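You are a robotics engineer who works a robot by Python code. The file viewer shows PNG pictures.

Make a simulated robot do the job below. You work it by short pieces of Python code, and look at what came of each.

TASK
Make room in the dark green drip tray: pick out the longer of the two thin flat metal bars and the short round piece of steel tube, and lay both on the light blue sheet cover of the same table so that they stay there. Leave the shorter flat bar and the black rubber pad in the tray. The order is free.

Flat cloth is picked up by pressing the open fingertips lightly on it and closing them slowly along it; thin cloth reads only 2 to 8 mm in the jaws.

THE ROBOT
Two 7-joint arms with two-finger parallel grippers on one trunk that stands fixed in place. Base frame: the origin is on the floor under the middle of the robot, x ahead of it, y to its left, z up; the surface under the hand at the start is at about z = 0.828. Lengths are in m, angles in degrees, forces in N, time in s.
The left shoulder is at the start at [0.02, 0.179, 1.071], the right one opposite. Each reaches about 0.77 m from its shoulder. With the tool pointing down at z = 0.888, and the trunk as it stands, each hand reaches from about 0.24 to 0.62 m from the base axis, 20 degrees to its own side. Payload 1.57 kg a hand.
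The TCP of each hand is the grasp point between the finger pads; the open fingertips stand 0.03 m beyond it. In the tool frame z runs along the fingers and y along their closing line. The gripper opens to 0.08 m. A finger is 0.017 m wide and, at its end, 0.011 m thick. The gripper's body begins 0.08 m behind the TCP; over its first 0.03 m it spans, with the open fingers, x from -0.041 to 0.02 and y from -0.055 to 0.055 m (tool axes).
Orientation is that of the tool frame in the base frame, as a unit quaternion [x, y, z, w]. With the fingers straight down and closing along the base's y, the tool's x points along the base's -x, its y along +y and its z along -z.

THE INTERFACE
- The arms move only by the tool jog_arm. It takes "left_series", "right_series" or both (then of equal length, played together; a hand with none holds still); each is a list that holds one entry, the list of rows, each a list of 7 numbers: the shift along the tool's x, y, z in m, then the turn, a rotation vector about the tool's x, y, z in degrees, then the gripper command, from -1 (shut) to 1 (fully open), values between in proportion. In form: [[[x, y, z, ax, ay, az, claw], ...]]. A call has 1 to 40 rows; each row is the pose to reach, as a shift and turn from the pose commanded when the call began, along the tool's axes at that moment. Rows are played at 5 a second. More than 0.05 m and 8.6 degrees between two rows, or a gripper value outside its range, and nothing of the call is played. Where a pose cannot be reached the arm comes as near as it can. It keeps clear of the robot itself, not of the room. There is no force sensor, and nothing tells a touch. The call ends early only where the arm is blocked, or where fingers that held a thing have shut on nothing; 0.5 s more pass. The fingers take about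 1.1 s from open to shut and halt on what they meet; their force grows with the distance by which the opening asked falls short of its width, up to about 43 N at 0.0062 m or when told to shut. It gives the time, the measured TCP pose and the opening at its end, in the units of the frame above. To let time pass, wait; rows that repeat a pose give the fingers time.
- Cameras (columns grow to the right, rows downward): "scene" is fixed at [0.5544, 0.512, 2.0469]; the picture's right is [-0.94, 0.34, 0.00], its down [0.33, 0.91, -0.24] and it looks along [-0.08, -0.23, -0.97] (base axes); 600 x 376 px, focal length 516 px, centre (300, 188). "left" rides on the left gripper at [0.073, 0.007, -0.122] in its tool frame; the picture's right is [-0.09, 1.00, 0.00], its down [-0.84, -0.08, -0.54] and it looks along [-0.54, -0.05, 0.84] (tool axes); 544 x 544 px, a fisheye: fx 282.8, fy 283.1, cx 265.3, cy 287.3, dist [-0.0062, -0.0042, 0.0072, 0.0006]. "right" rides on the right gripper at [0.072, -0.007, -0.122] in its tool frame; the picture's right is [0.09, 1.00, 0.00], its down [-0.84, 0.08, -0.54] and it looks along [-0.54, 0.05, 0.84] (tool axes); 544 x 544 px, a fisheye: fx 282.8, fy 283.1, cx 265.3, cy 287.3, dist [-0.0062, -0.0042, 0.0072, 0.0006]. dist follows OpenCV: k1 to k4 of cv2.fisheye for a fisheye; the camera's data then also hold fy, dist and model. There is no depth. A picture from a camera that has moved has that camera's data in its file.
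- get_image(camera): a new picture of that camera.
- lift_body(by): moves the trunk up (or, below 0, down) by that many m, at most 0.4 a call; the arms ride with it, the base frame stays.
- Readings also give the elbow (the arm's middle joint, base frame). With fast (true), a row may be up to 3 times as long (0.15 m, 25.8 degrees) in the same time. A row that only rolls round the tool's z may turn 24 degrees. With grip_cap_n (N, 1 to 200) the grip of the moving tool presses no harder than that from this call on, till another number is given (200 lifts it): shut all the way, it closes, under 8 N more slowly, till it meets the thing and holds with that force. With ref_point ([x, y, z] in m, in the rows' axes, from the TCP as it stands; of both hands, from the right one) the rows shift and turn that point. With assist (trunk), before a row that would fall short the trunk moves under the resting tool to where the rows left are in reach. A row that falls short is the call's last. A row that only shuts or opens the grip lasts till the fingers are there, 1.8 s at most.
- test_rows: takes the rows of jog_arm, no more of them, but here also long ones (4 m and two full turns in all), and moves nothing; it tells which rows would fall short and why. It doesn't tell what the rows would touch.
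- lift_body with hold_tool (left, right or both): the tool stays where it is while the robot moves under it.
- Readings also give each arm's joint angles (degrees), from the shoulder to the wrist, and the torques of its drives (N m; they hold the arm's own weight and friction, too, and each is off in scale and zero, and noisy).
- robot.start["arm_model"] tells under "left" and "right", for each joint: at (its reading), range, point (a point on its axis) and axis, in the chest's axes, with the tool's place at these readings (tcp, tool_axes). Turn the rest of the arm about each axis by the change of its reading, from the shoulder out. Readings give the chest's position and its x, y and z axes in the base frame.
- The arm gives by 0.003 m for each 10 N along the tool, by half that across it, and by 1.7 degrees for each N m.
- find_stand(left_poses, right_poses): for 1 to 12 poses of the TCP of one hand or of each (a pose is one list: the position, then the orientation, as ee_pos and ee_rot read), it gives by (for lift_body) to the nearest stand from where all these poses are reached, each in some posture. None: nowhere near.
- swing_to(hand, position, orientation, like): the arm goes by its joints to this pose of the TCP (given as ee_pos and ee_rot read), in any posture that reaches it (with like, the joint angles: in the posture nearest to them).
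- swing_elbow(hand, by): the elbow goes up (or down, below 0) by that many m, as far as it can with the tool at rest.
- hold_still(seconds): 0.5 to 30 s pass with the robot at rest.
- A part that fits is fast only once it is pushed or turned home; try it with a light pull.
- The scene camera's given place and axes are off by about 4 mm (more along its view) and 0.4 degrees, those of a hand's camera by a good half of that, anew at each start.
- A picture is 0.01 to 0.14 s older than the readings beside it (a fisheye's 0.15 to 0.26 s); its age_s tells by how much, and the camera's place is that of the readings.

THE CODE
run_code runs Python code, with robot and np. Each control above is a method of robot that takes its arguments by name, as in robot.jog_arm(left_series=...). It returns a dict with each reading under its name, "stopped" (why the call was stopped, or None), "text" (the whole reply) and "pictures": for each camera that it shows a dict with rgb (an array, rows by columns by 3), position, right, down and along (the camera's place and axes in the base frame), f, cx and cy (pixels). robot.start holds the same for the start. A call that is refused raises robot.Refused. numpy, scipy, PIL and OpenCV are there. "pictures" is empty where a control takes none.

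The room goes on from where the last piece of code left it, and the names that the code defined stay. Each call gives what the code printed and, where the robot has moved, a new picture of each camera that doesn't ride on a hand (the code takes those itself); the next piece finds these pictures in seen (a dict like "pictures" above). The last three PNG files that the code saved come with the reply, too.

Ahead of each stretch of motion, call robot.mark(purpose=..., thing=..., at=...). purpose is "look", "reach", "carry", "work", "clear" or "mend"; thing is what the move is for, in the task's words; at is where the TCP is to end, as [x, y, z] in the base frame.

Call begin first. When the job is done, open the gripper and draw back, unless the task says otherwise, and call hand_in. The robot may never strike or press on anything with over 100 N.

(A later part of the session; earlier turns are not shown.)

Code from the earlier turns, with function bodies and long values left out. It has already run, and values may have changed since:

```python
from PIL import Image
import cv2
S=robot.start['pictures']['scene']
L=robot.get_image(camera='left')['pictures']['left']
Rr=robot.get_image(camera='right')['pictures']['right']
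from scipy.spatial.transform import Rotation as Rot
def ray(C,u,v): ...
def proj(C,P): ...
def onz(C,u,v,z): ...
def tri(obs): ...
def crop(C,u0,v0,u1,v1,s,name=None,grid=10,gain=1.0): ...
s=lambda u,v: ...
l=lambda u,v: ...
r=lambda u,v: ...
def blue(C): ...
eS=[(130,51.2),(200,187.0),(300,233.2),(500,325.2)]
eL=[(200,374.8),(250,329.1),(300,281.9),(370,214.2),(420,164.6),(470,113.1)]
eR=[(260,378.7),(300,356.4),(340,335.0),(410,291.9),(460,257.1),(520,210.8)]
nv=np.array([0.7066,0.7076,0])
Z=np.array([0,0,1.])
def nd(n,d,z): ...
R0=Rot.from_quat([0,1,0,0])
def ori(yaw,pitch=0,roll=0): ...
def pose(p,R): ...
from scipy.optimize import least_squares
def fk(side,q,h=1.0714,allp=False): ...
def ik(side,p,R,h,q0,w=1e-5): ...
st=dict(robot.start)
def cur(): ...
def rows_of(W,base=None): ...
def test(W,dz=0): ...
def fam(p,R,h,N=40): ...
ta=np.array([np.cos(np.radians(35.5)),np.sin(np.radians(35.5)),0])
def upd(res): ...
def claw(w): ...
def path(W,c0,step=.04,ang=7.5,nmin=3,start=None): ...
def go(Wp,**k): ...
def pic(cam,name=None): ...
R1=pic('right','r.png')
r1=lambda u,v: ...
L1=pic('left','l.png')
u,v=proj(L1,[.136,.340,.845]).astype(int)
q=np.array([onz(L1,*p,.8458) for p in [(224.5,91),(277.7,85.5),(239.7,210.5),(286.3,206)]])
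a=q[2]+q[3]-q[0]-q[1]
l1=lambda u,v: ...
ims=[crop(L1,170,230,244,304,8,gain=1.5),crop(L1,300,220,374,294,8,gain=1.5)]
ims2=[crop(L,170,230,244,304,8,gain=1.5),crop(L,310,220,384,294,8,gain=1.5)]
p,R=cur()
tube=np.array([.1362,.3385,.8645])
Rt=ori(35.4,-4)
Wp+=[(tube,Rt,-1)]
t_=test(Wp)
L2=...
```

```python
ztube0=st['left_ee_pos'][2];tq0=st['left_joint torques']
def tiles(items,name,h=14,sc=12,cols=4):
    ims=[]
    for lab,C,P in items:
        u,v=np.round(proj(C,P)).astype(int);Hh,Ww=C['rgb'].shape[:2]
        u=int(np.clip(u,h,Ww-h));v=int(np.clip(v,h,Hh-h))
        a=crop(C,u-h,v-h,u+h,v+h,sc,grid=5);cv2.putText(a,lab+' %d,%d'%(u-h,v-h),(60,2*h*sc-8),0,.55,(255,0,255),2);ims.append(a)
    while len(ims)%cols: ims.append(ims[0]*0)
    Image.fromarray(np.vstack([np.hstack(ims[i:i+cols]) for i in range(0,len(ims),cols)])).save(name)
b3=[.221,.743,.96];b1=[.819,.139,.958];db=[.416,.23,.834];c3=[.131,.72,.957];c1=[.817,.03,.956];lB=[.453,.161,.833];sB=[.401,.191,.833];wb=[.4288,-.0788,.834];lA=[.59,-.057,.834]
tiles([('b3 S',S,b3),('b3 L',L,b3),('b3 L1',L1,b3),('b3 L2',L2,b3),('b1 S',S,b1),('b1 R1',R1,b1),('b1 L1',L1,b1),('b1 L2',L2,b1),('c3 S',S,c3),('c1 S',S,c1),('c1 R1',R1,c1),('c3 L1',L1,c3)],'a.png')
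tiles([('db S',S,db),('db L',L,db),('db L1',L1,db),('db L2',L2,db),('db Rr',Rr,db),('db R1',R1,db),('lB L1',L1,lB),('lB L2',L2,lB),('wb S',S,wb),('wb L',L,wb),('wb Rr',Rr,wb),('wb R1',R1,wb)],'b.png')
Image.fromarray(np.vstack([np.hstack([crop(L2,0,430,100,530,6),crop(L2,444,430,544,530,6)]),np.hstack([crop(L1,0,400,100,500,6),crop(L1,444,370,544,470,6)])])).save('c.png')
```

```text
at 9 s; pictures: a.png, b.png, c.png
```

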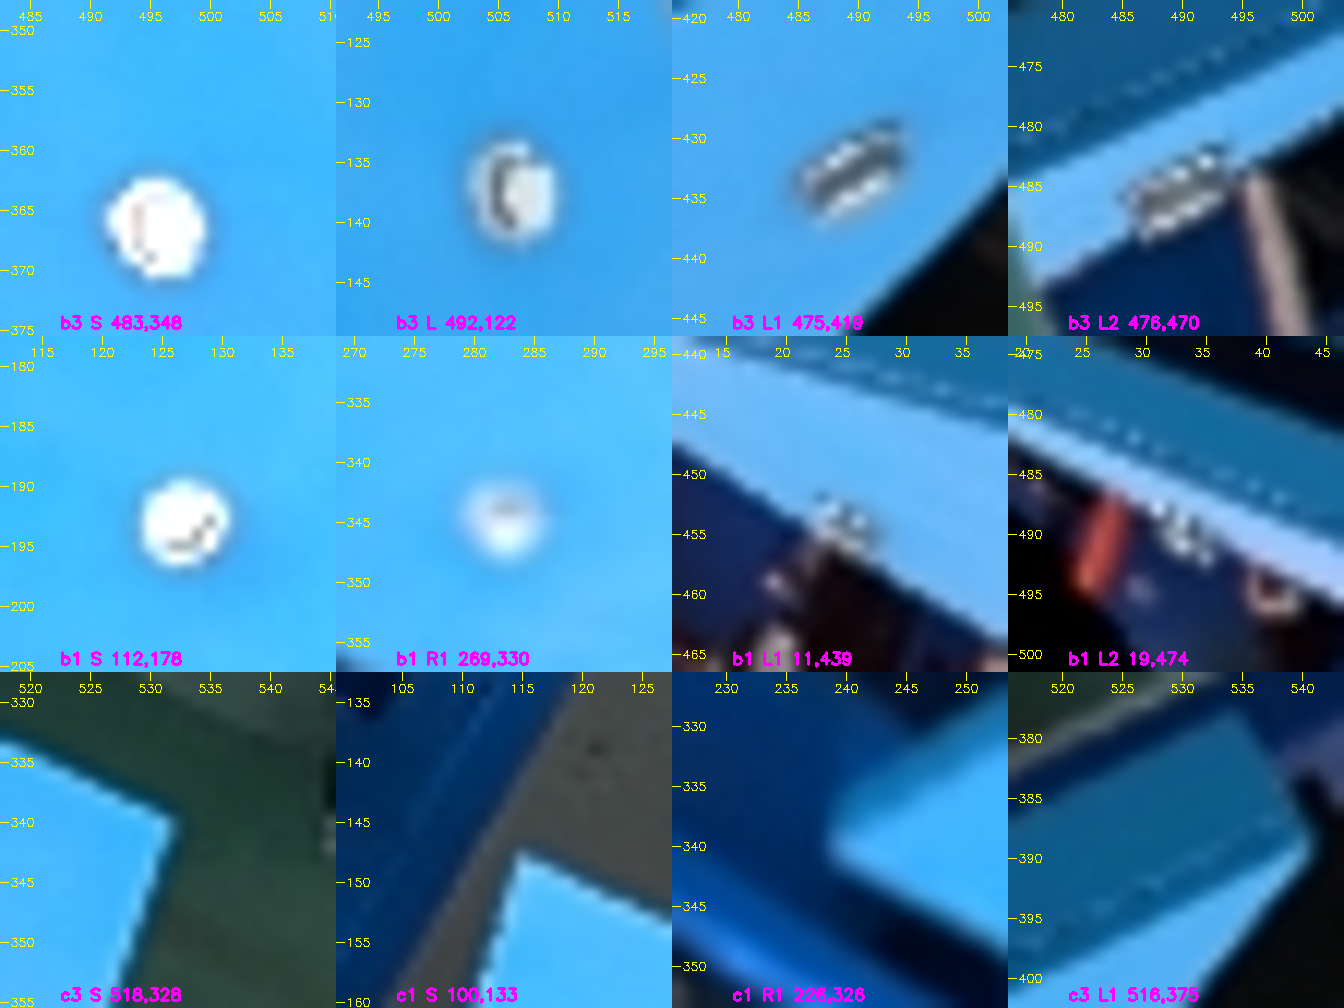

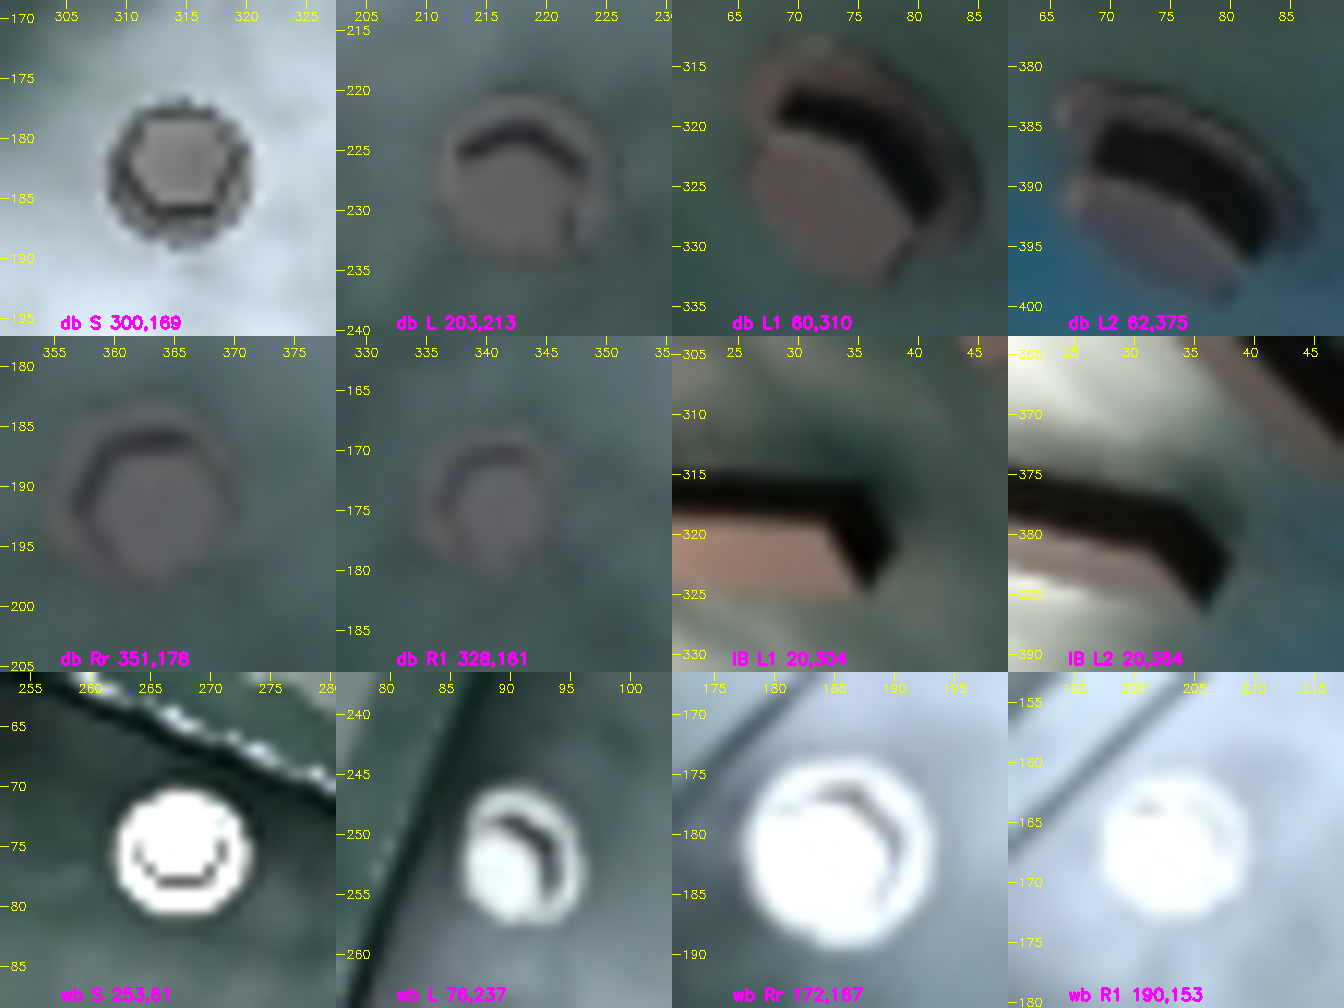

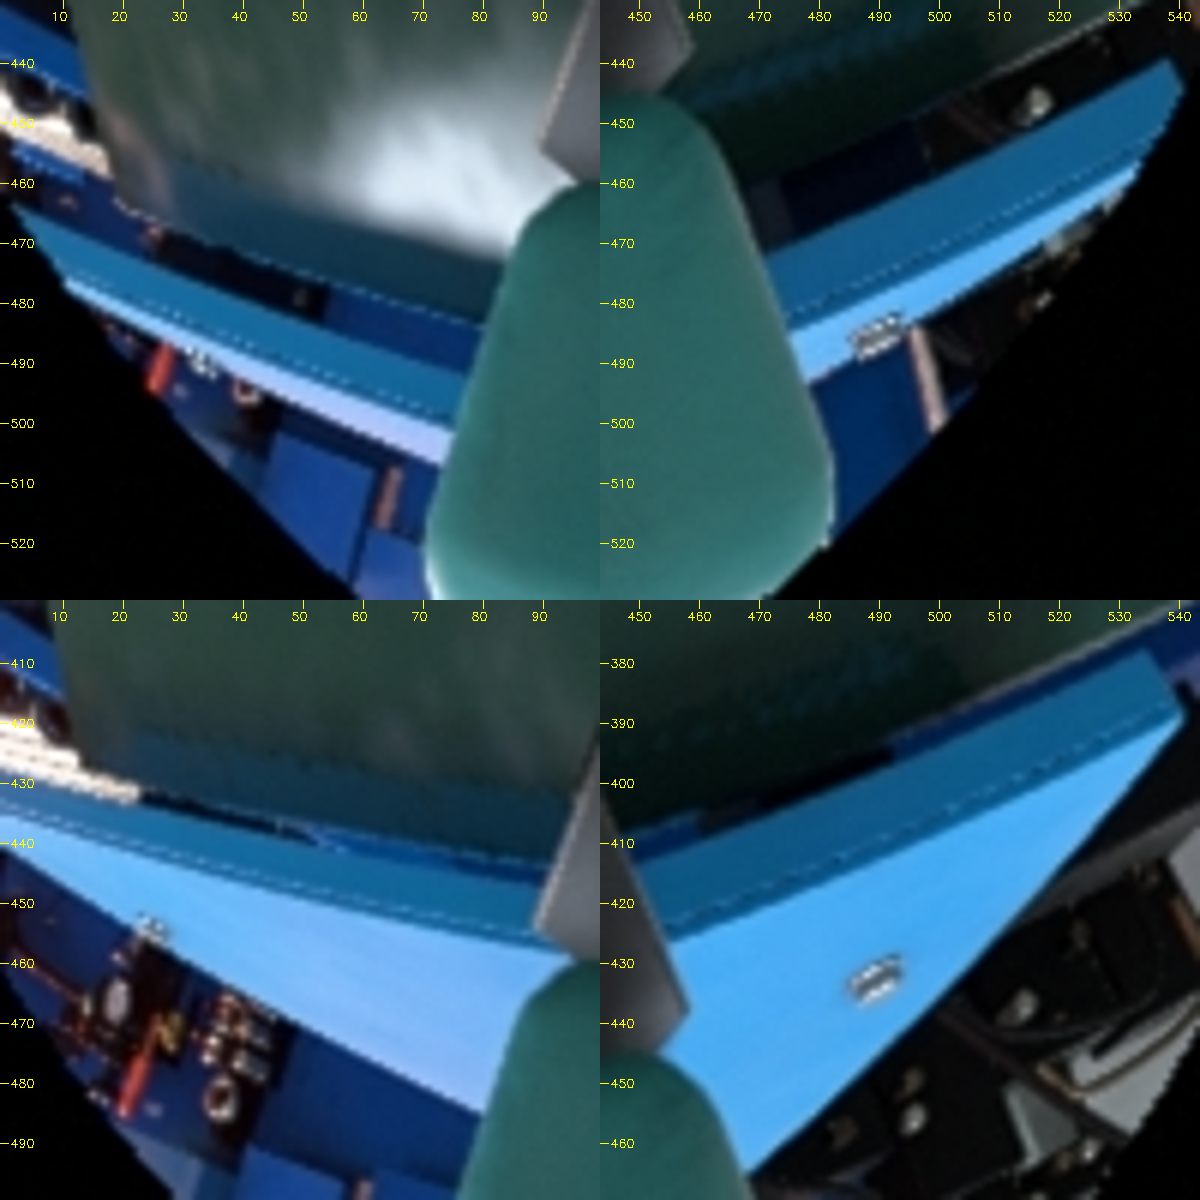

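```python
CAM={'S':(S,'s'),'L':(L,'l'),'L1':(L1,'l'),'L2':(L2,'l'),'Rr':(Rr,'r'),'R1':(R1,'r')}
OBS={
'b3':[('S',495.6,366.5),('L',506.2,137.5),('L1',489.4,433.2),('L2',490.0,485.9)],
'b1':[('S',126.8,193.1),('R1',282.6,344.6),('L1',24.8,454.4),('L2',33.0,489.6)],
'c3':[('S',532.1,340.1),('L',498.7,82.7),('L1',541.2,388.7)],
'c1':[('S',114.8,147.4),('R1',238.6,340.5)],
'db':[('S',314.5,181.8),('L',216.9,229.2),('L1',72.8,326.6),('L2',73.4,394.3),('Rr',363.5,192.3),('R1',341.2,175.2)],
'wbw':[('S',267.7,75.6),('L',91.5,251.8),('Rr',185.5,181.3),('R1',203.3,166.7)],
'lB1':[('L1',32.3,319),('L2',31.7,381.5),('Rr',322,204)],
'lB2':[('L1',35.7,325.3),('L2',36,386.6),('Rr',324.3,209.3)],
'lB2b':[('L1',38.4,320.8),('L2',38.5,382)],
'lA':[('S',210.3,102.2),('Rr',198.3,265),('L',120.6,309.7)],
'sB1':[('L',195,226.1),('L1',46,306.4)],
}
FRONT=[('S',*p) for p in eS[1:]]+[('L',*p) for p in eL]+[('Rr',*p) for p in eR]+[('L2',476,483.7),('L2',503,471.7),('L2',19,480.2),('L2',46,491.2),('L2',75,501.8),('L1',16,439),('L1',38,445.2),('L1',92,458.3),('L1',456,426.8),('L1',516,400.8)]
BACK=[('S',59.3,328.3),('S',149.7,375.3),('L',543,254.7),('L',487.3,310.8),('L',444.8,348.3),('Rr',543.3,321.8),('Rr',504.8,352.8),('Rr',444.8,391.3),('R1',543.3,267.5),('R1',487.5,307.5),('R1',421,351.5)]
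def adj(C,x):
    B=np.array([C['right'],C['down'],C['along']]).T;B2=B@Rot.from_rotvec(x[3:6]).as_matrix()
    D=dict(C);D['position']=C['position']+B@x[:3];D['right'],D['down'],D['along']=B2.T;return D
pL1=np.array([0.1762,0.3692,0.9314]);RL1=Rot.from_euler('ZYX',[35.68,-3.95,-0.07],degrees=True)*R0
TIP=[((1,-1),(209.3,245.8)),((-1,-1),(212.5,270)),((1,1),(325.5,235.7)),((-1,1),(325,261))]
def ba():
    names=list(OBS);cams=list(CAM)
    x0=np.r_[np.zeros(18),[.957,0,0,.6,np.radians(45),.985,.0345,.0085],np.concatenate([tri([(CAM[c][0],u,v) for c,u,v in OBS[k]])[0] for k in names]),np.zeros(6*len(cams))]
    o=26+3*len(names)
    def cc(x):
        e={'s':x[:6],'l':x[6:12],'r':x[12:18]}
        return {k:adj(C,e[t]+x[o+6*i:o+6*i+6]) for i,(k,(C,t)) in enumerate(CAM.items())}
    def f(x):
        Cs=cc(x);res=[x[:3]/[.003,.003,.006],x[3:6]/.005,x[6:9]/.002,x[9:12]/.003,x[12:15]/.002,x[15:18]/.003,(x[o:].reshape(-1,6)/[.0004,.0004,.0004,.001,.001,.001]).ravel()]
        for i,k in enumerate(names):
            for c,u,v in OBS[k]: res.append((proj(Cs[c],x[26+3*i:29+3*i])-[u,v])/.4)
        z0,sn,sd,n0,an,nb,hy,hx=x[18:26];n_=np.array([np.cos(an),np.sin(an),0]);d_=np.array([-np.sin(an),np.cos(an),sd])
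        for E,nn,sg in ((FRONT,n0,.5),(BACK,nb,1.)):
            for c,u,v in E:
                oo,dd=ray(Cs[c],u,v);P0=n_*nn+Z*(z0+sn*(nn-.6));m=np.cross(P0-oo,d_);res.append([dd@m/np.linalg.norm(m)*Cs[c]['f']/sg])
        for k in ('c1','c3'):
            P=x[26+3*names.index(k):][:3];res.append([(P@n_-n0)/.0005,(P[2]-z0-sd*(P[:2]@d_[:2]))/.0005])
        for (a,b),uv in TIP: res.append((proj(adj(L1,x[6:12]),pL1+RL1.apply([a*hx,b*hy,.03]))-uv)/.8)
        return np.concatenate(res)
    sol=least_squares(f,x0,loss='soft_l1',x_scale=.001);x=sol.x;sd=np.sqrt(np.diag(np.linalg.inv(sol.jac.T@sol.jac)))
    print('rms',np.sqrt(np.mean(sol.fun**2)),'max',np.abs(sol.fun).max());print(x[:18].reshape(3,6));print('cover',x[18:26],sd[18:26])
    for i,k in enumerate(names): print(k,x[26+3*i:29+3*i],sd[26+3*i:29+3*i])
    return x,cc(x)
X,CS=ba()
```

```text
rms 0.6233317214554507 max 3.7482949697952033
[[-0.0002 -0.0008 -0.0042 -0.0007 -0.0014  0.0016]
 [-0.0034 -0.0009  0.001   0.0028  0.0004 -0.0001]
 [ 0.0014 -0.0001 -0.0009 -0.0013 -0.0001 -0.0005]]
cover [0.9553 0.0051 0.0013 0.5999 0.7837 0.9873 0.0344 0.0082] [0.0017 0.0057 0.0026 0.0011 0.0024 0.003  0.0005 0.0003]
b3 [0.2219 0.7389 0.9598] [0.0013 0.0016 0.0019]
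b1 [0.8213 0.138  0.9578] [0.0025 0.0016 0.0024]
c3 [0.13   0.7193 0.956 ] [0.0013 0.0015 0.0018]
c1 [0.8197 0.0274 0.9547] [0.0026 0.0017 0.0025]
db [0.4159 0.2279 0.8396] [0.0013 0.0009 0.002 ]
wbw [ 0.4293 -0.0803  0.8309] [0.0017 0.0021 0.0039]
lB1 [0.4493 0.1586 0.8378] [0.0016 0.0011 0.0021]
lB2 [0.4585 0.1645 0.8383] [0.0017 0.0011 0.0021]
lB2b [0.4549 0.1659 0.8316] [0.0042 0.0019 0.0028]
lA [ 0.5897 -0.0563  0.8388] [0.0023 0.0019 0.0035]
sB1 [0.4046 0.1854 0.8384] [0.0017 0.0011 0.0023]
at 9 s; pictures: none, as the robot has not moved
```

```python
Rp=ori(45,-4);pl=nd(.684,.21,.9925)
p,R=cur()
Wp=path([(p+ta*.012+.03*Z,R,-1),(nd(.42,.155,.985),ori(38,-4),-1),(nd(.53,.18,1.035),ori(42,-4),-1),(nd(.65,.204,1.033),Rp,-1),(pl+.014*Z,Rp,-1)],-1,step=.035)
t_=test(Wp);print(len(Wp),t_)
if 'every' in t_:
    robot.mark(purpose='carry',thing='short round piece of steel tube',at=[float(x) for x in pl])
    go(Wp);print(pl)
    L3=pic('left','l.png')
```

```text
16 every row is in reach
stopped: stopped in row 8 (left hand): the held thing left the tool; the commanded pose is now the measured one | t 10.9 | pos [0.2182, 0.4499, 1.0161] | ypr [39.66 -4.06  0.12] | open 0.0006 
  q [29.4, 121.6, -53.5, 122.1, 101.3, -57.2, 48.1] tq [1.49, 9.9, 5.36, -1.6, -0.08, 0.14, 0.1] elbow [-0.0295, 0.4389, 1.3557] chest [0.0, 0.0003, 1.2301] right [0.3978, 0.0528, 1.3455]
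[0.3347 0.6324 0.9925]
at 11 s; pictures: scene, l.png
```

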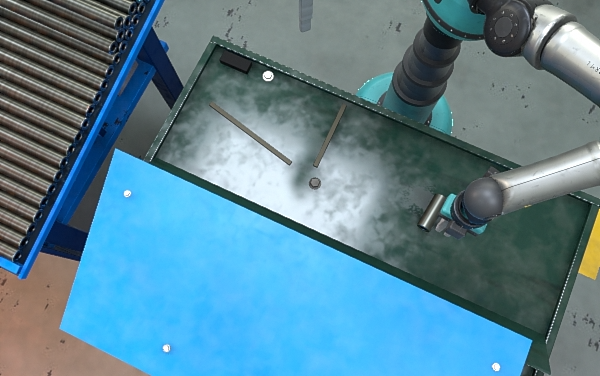

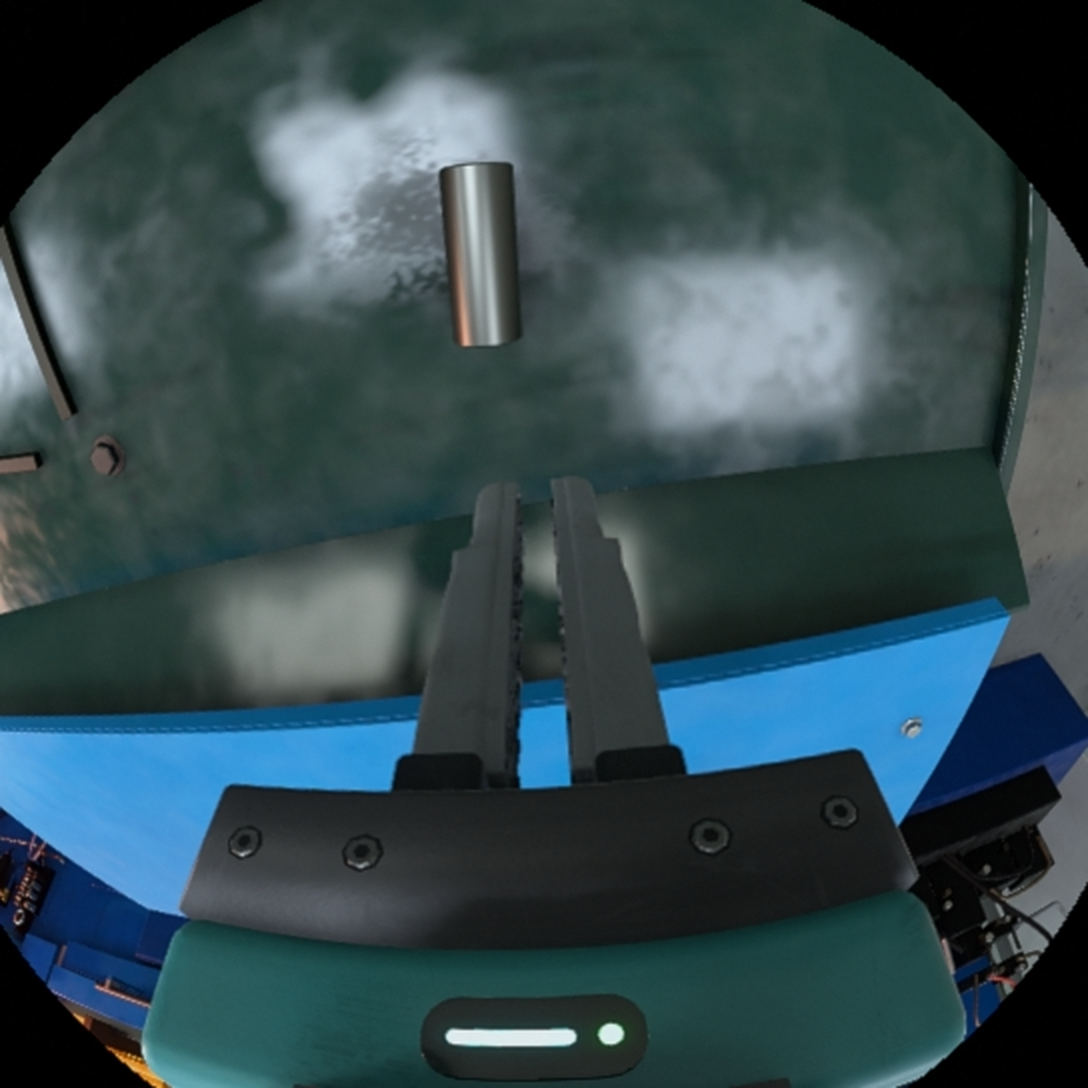

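```python
print(L3['age_s'])
res=robot.get_image(camera='left');print(res['text'])
L4=pic('left','l.png');S4=pic('scene','s.png');R4=pic('right','r.png')
```

```text
0.2
taken
at 11 s; pictures: l.png, s.png, r.png
```

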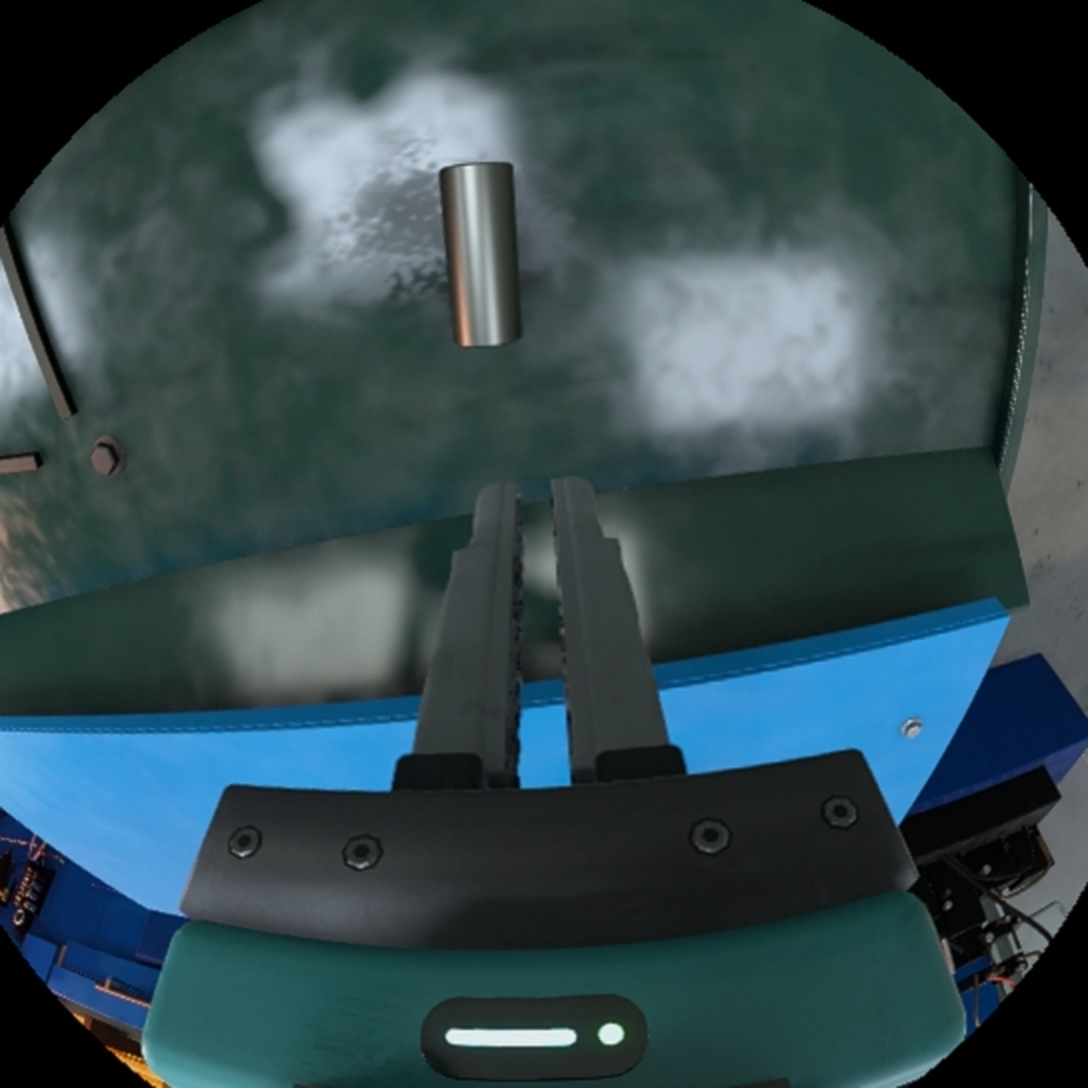

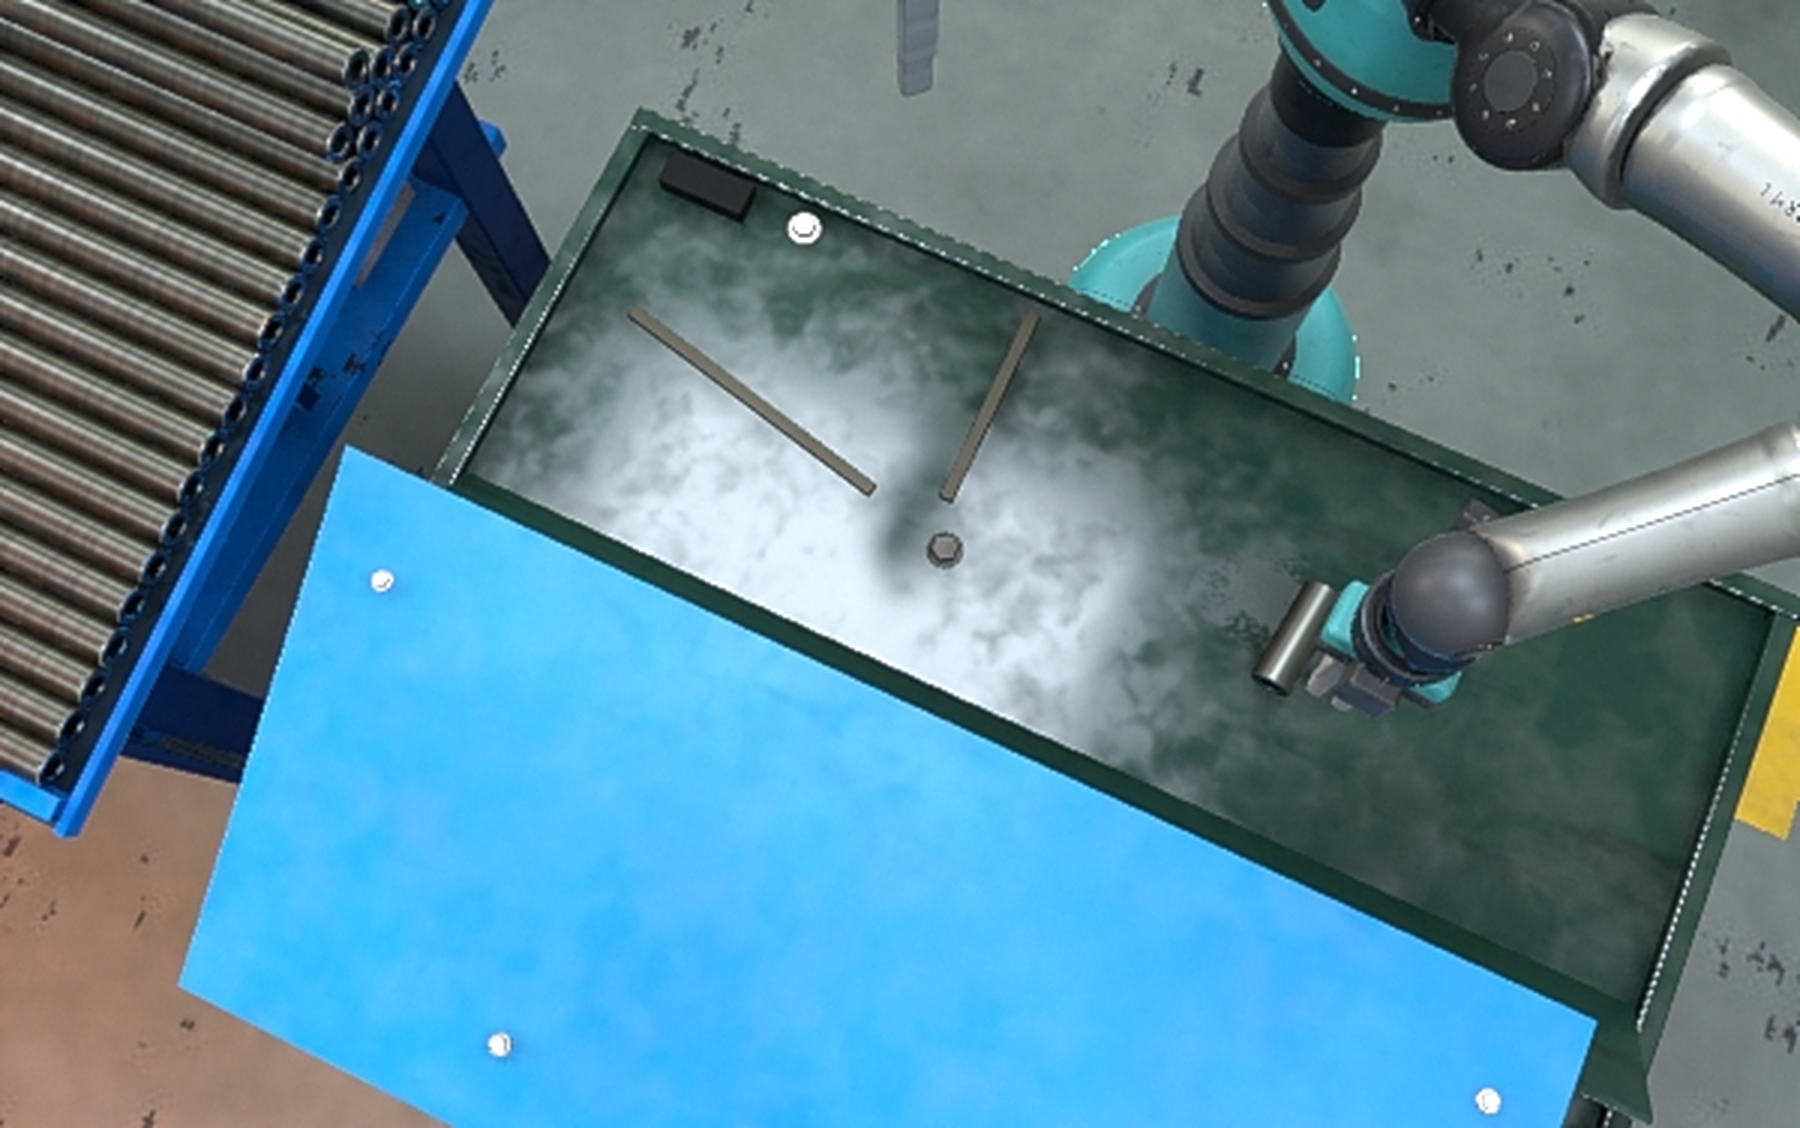

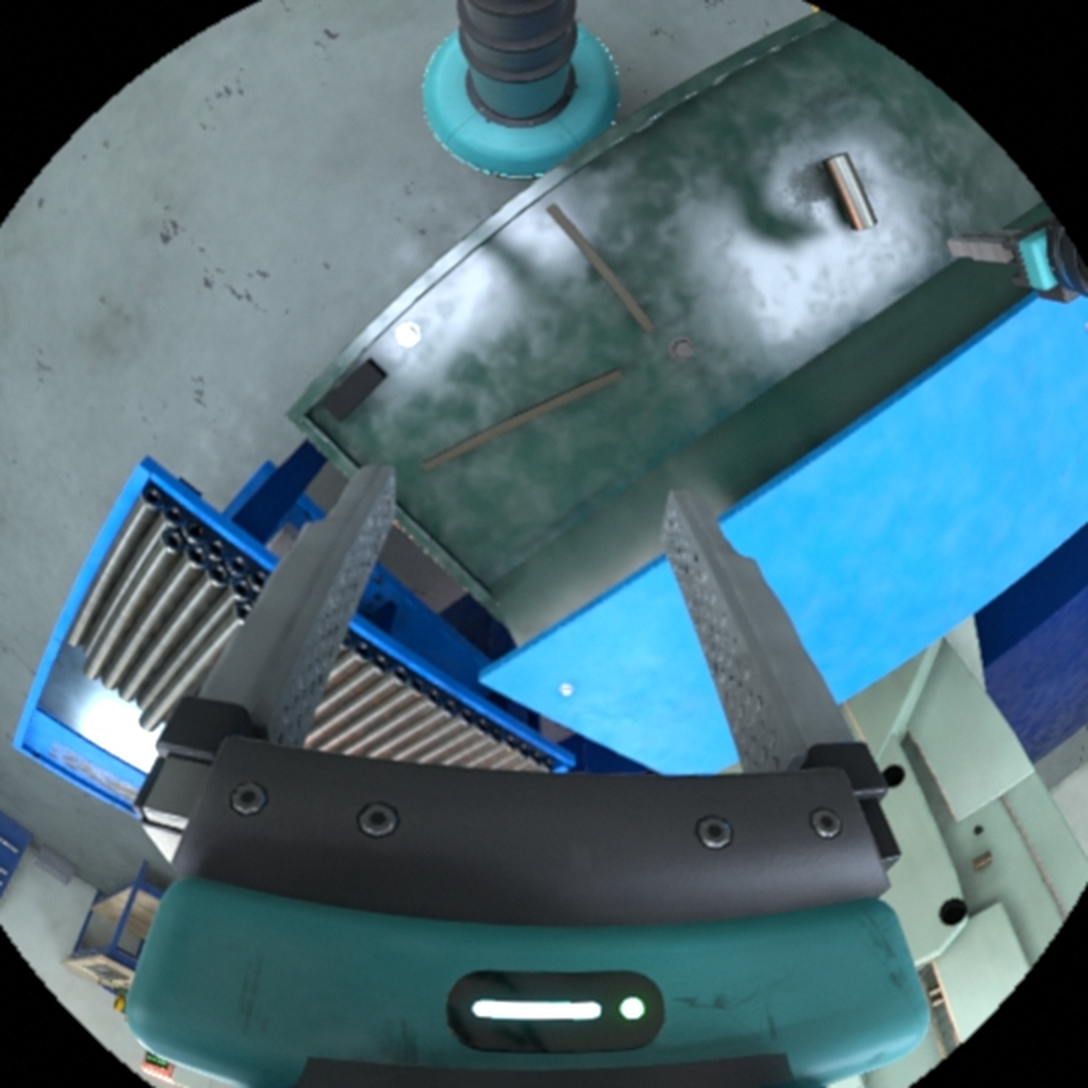

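```python
eS_,eL_,eR_=X[:6],X[6:12],X[12:18]
A4=adj(L4,eL_)
print(proj(A4,[0.4159,0.2279,0.8396]),proj(A4,[0.2219,0.7389,0.9598]))
Image.fromarray(np.hstack([crop(L4,205,70,275,185,8),crop(S4,405,165,475,280,8)])).save('a.png')
tiles([('db',A4,[0.4159,0.2279,0.8396]),('b3',A4,[0.2219,0.7389,0.9598]),('lB',A4,[.454,.1615,.838]),('c3',A4,[.13,.7193,.956])],'b.png')
crop(L2,190,160,350,350,6,'c.png',gain=1.8)
```

```text
[ 50.5094 229.1686] [456.8376 363.9664]
at 11 s; pictures: a.png, b.png, c.png
```

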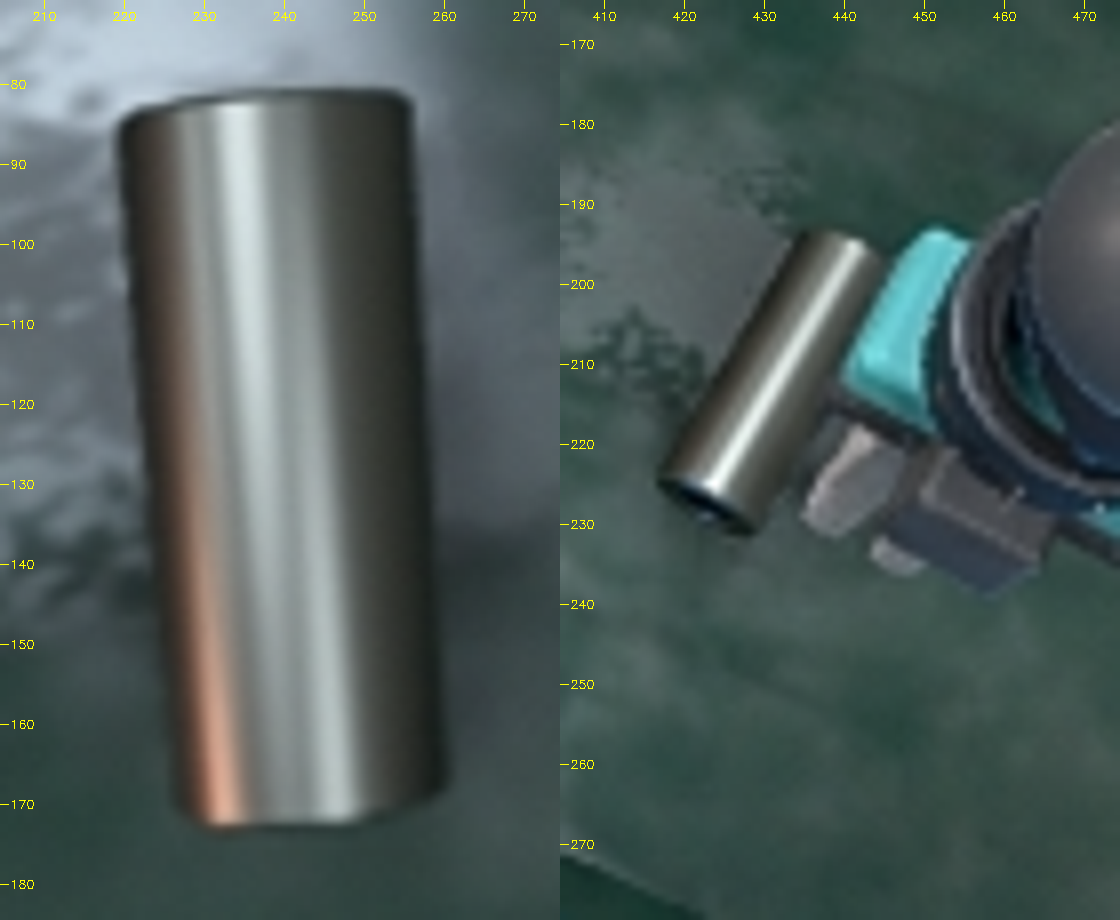

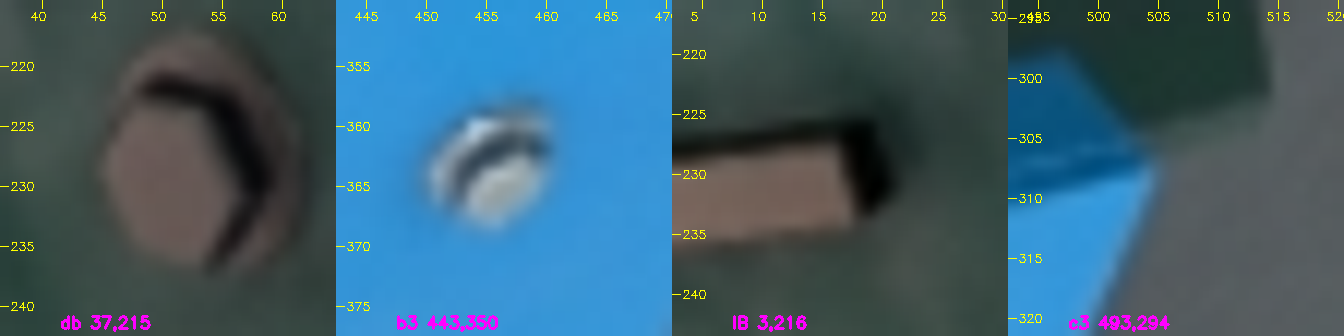

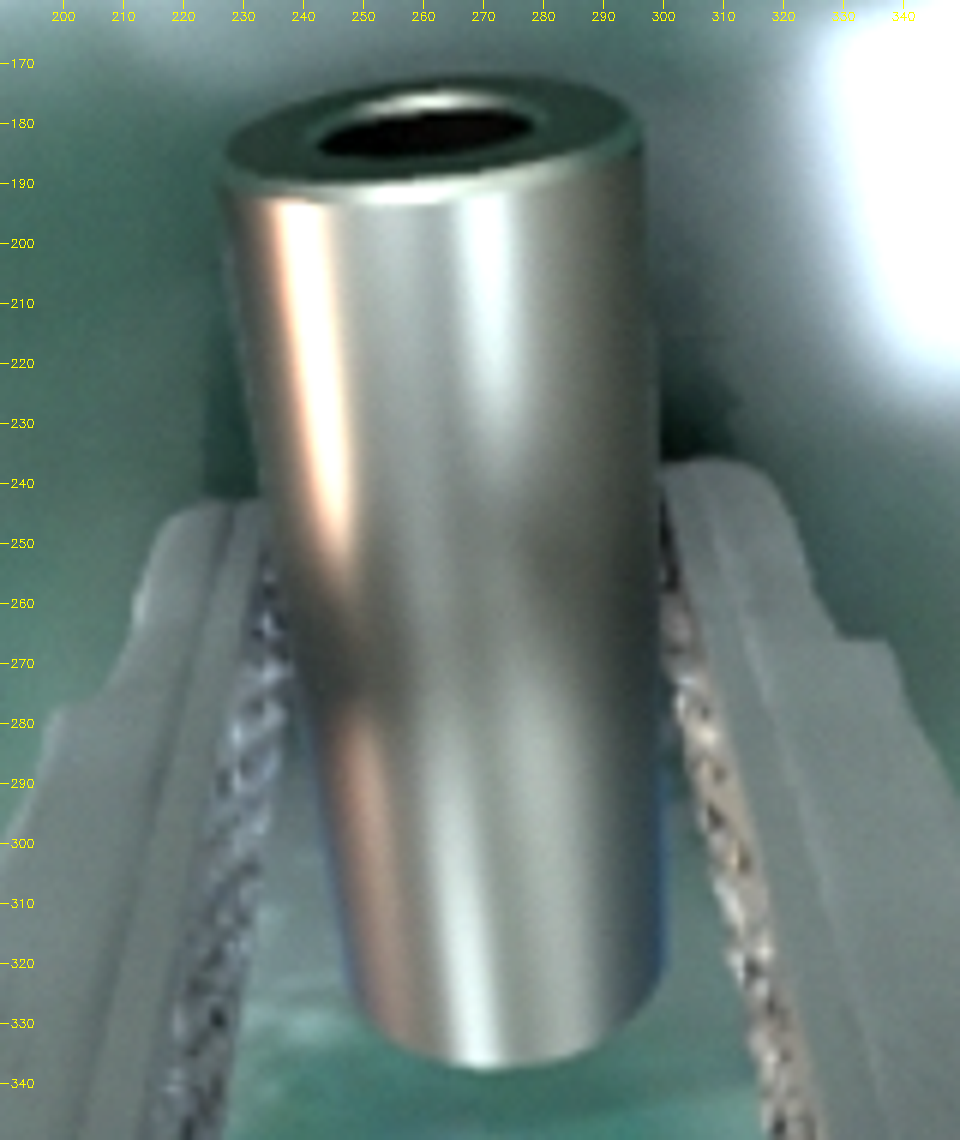

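```python
def tubefit(C,pts,z):
    q=np.array([onz(C,*p,z) for p in pts]);a=q[2]+q[3]-q[0]-q[1]
    print(z,q.mean(0),'D %.4f %.4f L %.4f ang %.2f'%(np.linalg.norm(q[0]-q[1]),np.linalg.norm(q[2]-q[3]),np.linalg.norm(a)/2,np.degrees(np.arctan2(a[1],a[0]))));return q.mean(0)
for z in (.842,.846,.850):
    tubefit(CS['L1'],[(224.5,90.5),(277.7,85),(239.7,211),(286.3,206.5)],z)
    tubefit(CS['L2'],[(225.5,186.5),(297,180),(247.5,323.5),(300.8,319)],z)
    tubefit(A4,[(219.3,84),(256.3,81.3),(226.3,170.7),(260.5,168.3)],z)
    tubefit(adj(S4,eS_),[(433.5,193),(445.5,198.5),(416.7,224.3),(429,230.7)],z)
    print()
```

```text
0.842 [0.1377 0.3383 0.842 ] D 0.0360 0.0360 L 0.0923 ang 35.36
0.842 [0.1418 0.3415 0.842 ] D 0.0362 0.0365 L 0.0942 ang 34.91
0.842 [0.1838 0.3941 0.842 ] D 0.0351 0.0351 L 0.0907 ang 36.93
0.842 [0.1802 0.3926 0.842 ] D 0.0310 0.0321 L 0.0889 ang 39.98

0.846 [0.1371 0.3381 0.846 ] D 0.0353 0.0353 L 0.0906 ang 35.36
0.846 [0.1397 0.3402 0.846 ] D 0.0352 0.0354 L 0.0915 ang 34.91
0.846 [0.1834 0.3942 0.846 ] D 0.0346 0.0346 L 0.0894 ang 36.93
0.846 [0.1814 0.393  0.846 ] D 0.0309 0.0320 L 0.0886 ang 39.98

0.85 [0.1366 0.3378 0.85  ] D 0.0346 0.0346 L 0.0888 ang 35.36
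0.85 [0.1377 0.3389 0.85  ] D 0.0341 0.0344 L 0.0888 ang 34.91
0.85 [0.183  0.3943 0.85  ] D 0.0341 0.0341 L 0.0882 ang 36.93
0.85 [0.1827 0.3934 0.85  ] D 0.0308 0.0319 L 0.0883 ang 39.98
at 11 s; pictures: none, as the robot has not moved
```

```python
tube=np.array([.1828,.3939,.8628]);Rt=ori(37,-4);c=claw(.06)
Wp=path([(tube+[.005,.007,.065],Rt,c),(tube+[0,0,.03],Rt,c),(tube,Rt,c)],c,step=.023)
Wp+=[(tube,Rt,-1)]
t_=test(Wp);print(len(Wp),t_,[round(w[0][2],3) for w in Wp])
if 'every' in t_:
    robot.mark(purpose='mend',thing='short round piece of steel tube',at=[float(x) for x in tube])
    go(Wp,grip_cap_n=200)
    L5=pic('left','l.png');crop(L5,190,160,350,350,6,'c.png',gain=1.8)
```

```text
12 every row is in reach [np.float64(1.012), np.float64(1.003), np.float64(0.987), np.float64(0.97), np.float64(0.952), np.float64(0.933), np.float64(0.913), np.float64(0.893), np.float64(0.877), np.float64(0.867), np.float64(0.863), np.float64(0.863)]
stopped: None | t 14.1 | pos [0.1817, 0.3945, 0.8638] | ypr [36.98 -3.88  0.03] | open 0.0347 
  q [19.3, 104.1, -69.4, 127.3, 61.6, -42.4, 77.5] tq [1.84, 10.39, 3.82, 0.57, -0.17, 0.12, 0.02] elbow [0.0131, 0.466, 1.279] chest [0.0, 0.0002, 1.2301] right [0.3977, 0.0528, 1.3454]
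at 14 s; pictures: scene, l.png, c.png
```

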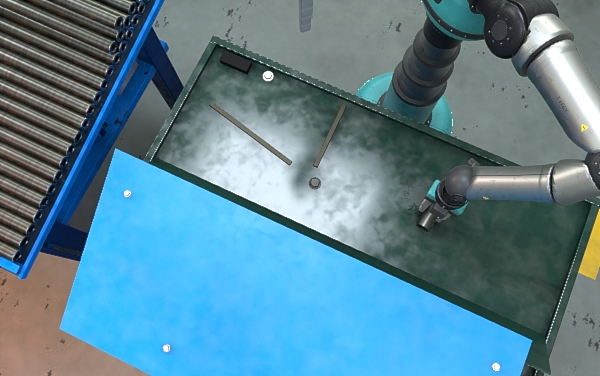

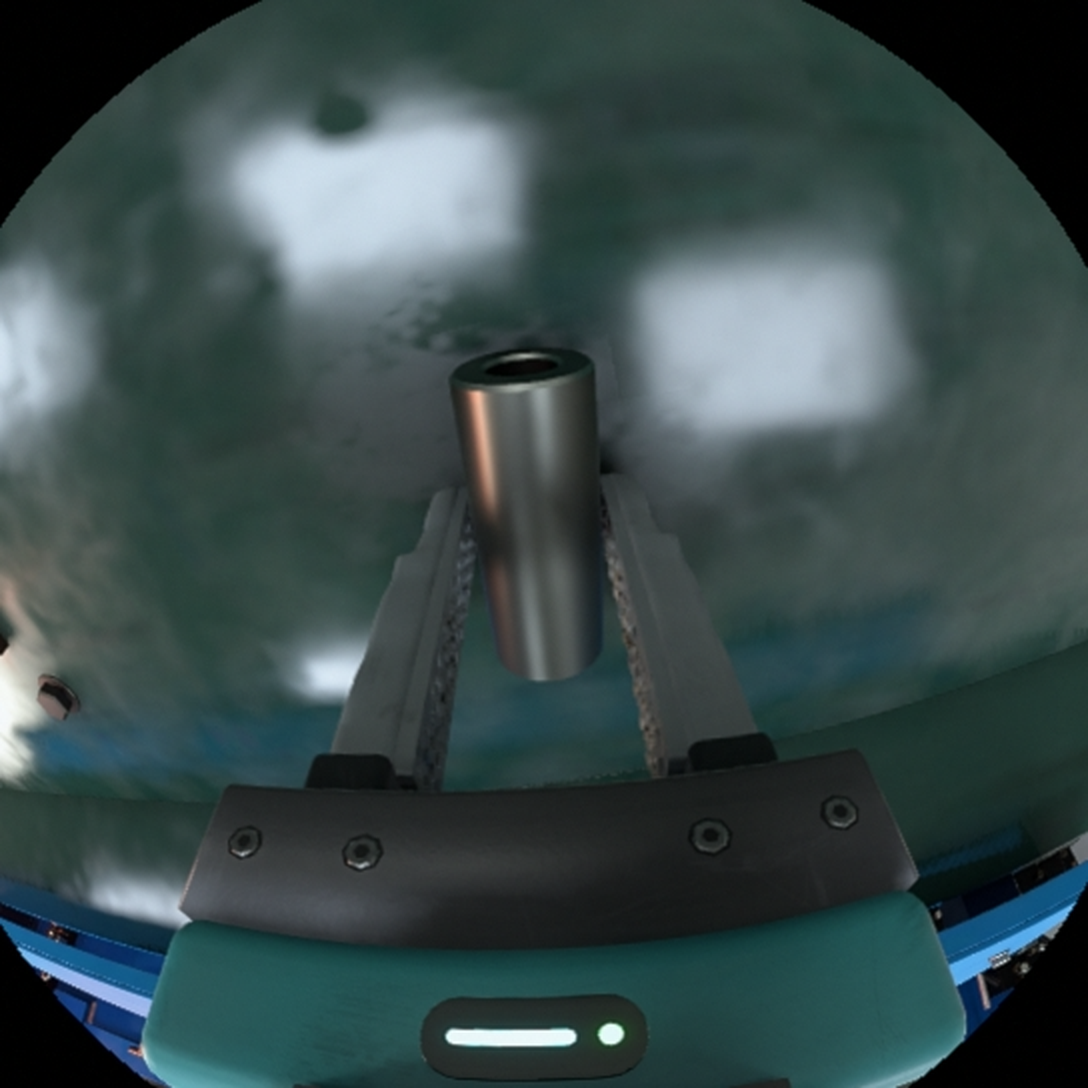

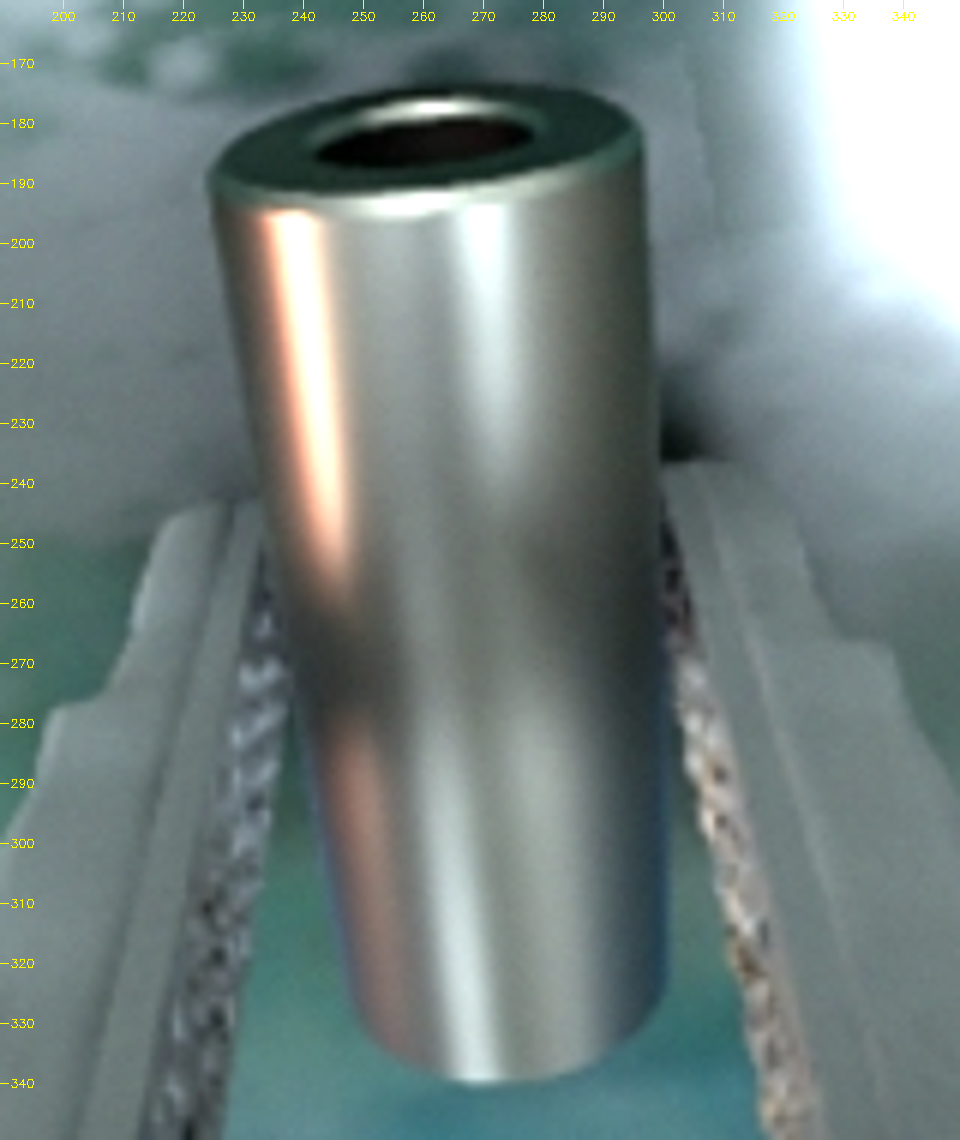

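```python
ztube0=st['left_ee_pos'][2]
p,R=cur()
pl=nd(.684,.21,ztube0+.126)
robot.mark(purpose='carry',thing='short round piece of steel tube',at=[float(x) for x in pl])
Wp=path([(p+nv*.004+.03*Z,R,-1)],-1,step=.012)
print(len(Wp));go(Wp)
L6=pic('left');crop(L6,190,160,350,350,6,'c.png',gain=1.8)
```

```text
6
stopped: None | t 15.6 | pos [0.1868, 0.3973, 0.8937] | ypr [36.86 -3.81  0.18] | open 0.0346 
  q [20.5, 108.8, -66.5, 129.8, 68.3, -43.6, 73.3] tq [3.21, 11.59, 5.05, 0.19, -0.02, 0.15, 0.05] elbow [0.0073, 0.4644, 1.3007] chest [0.0001, 0.0005, 1.2301] right [0.3978, 0.0531, 1.3454]
at 16 s; pictures: scene, c.png
```

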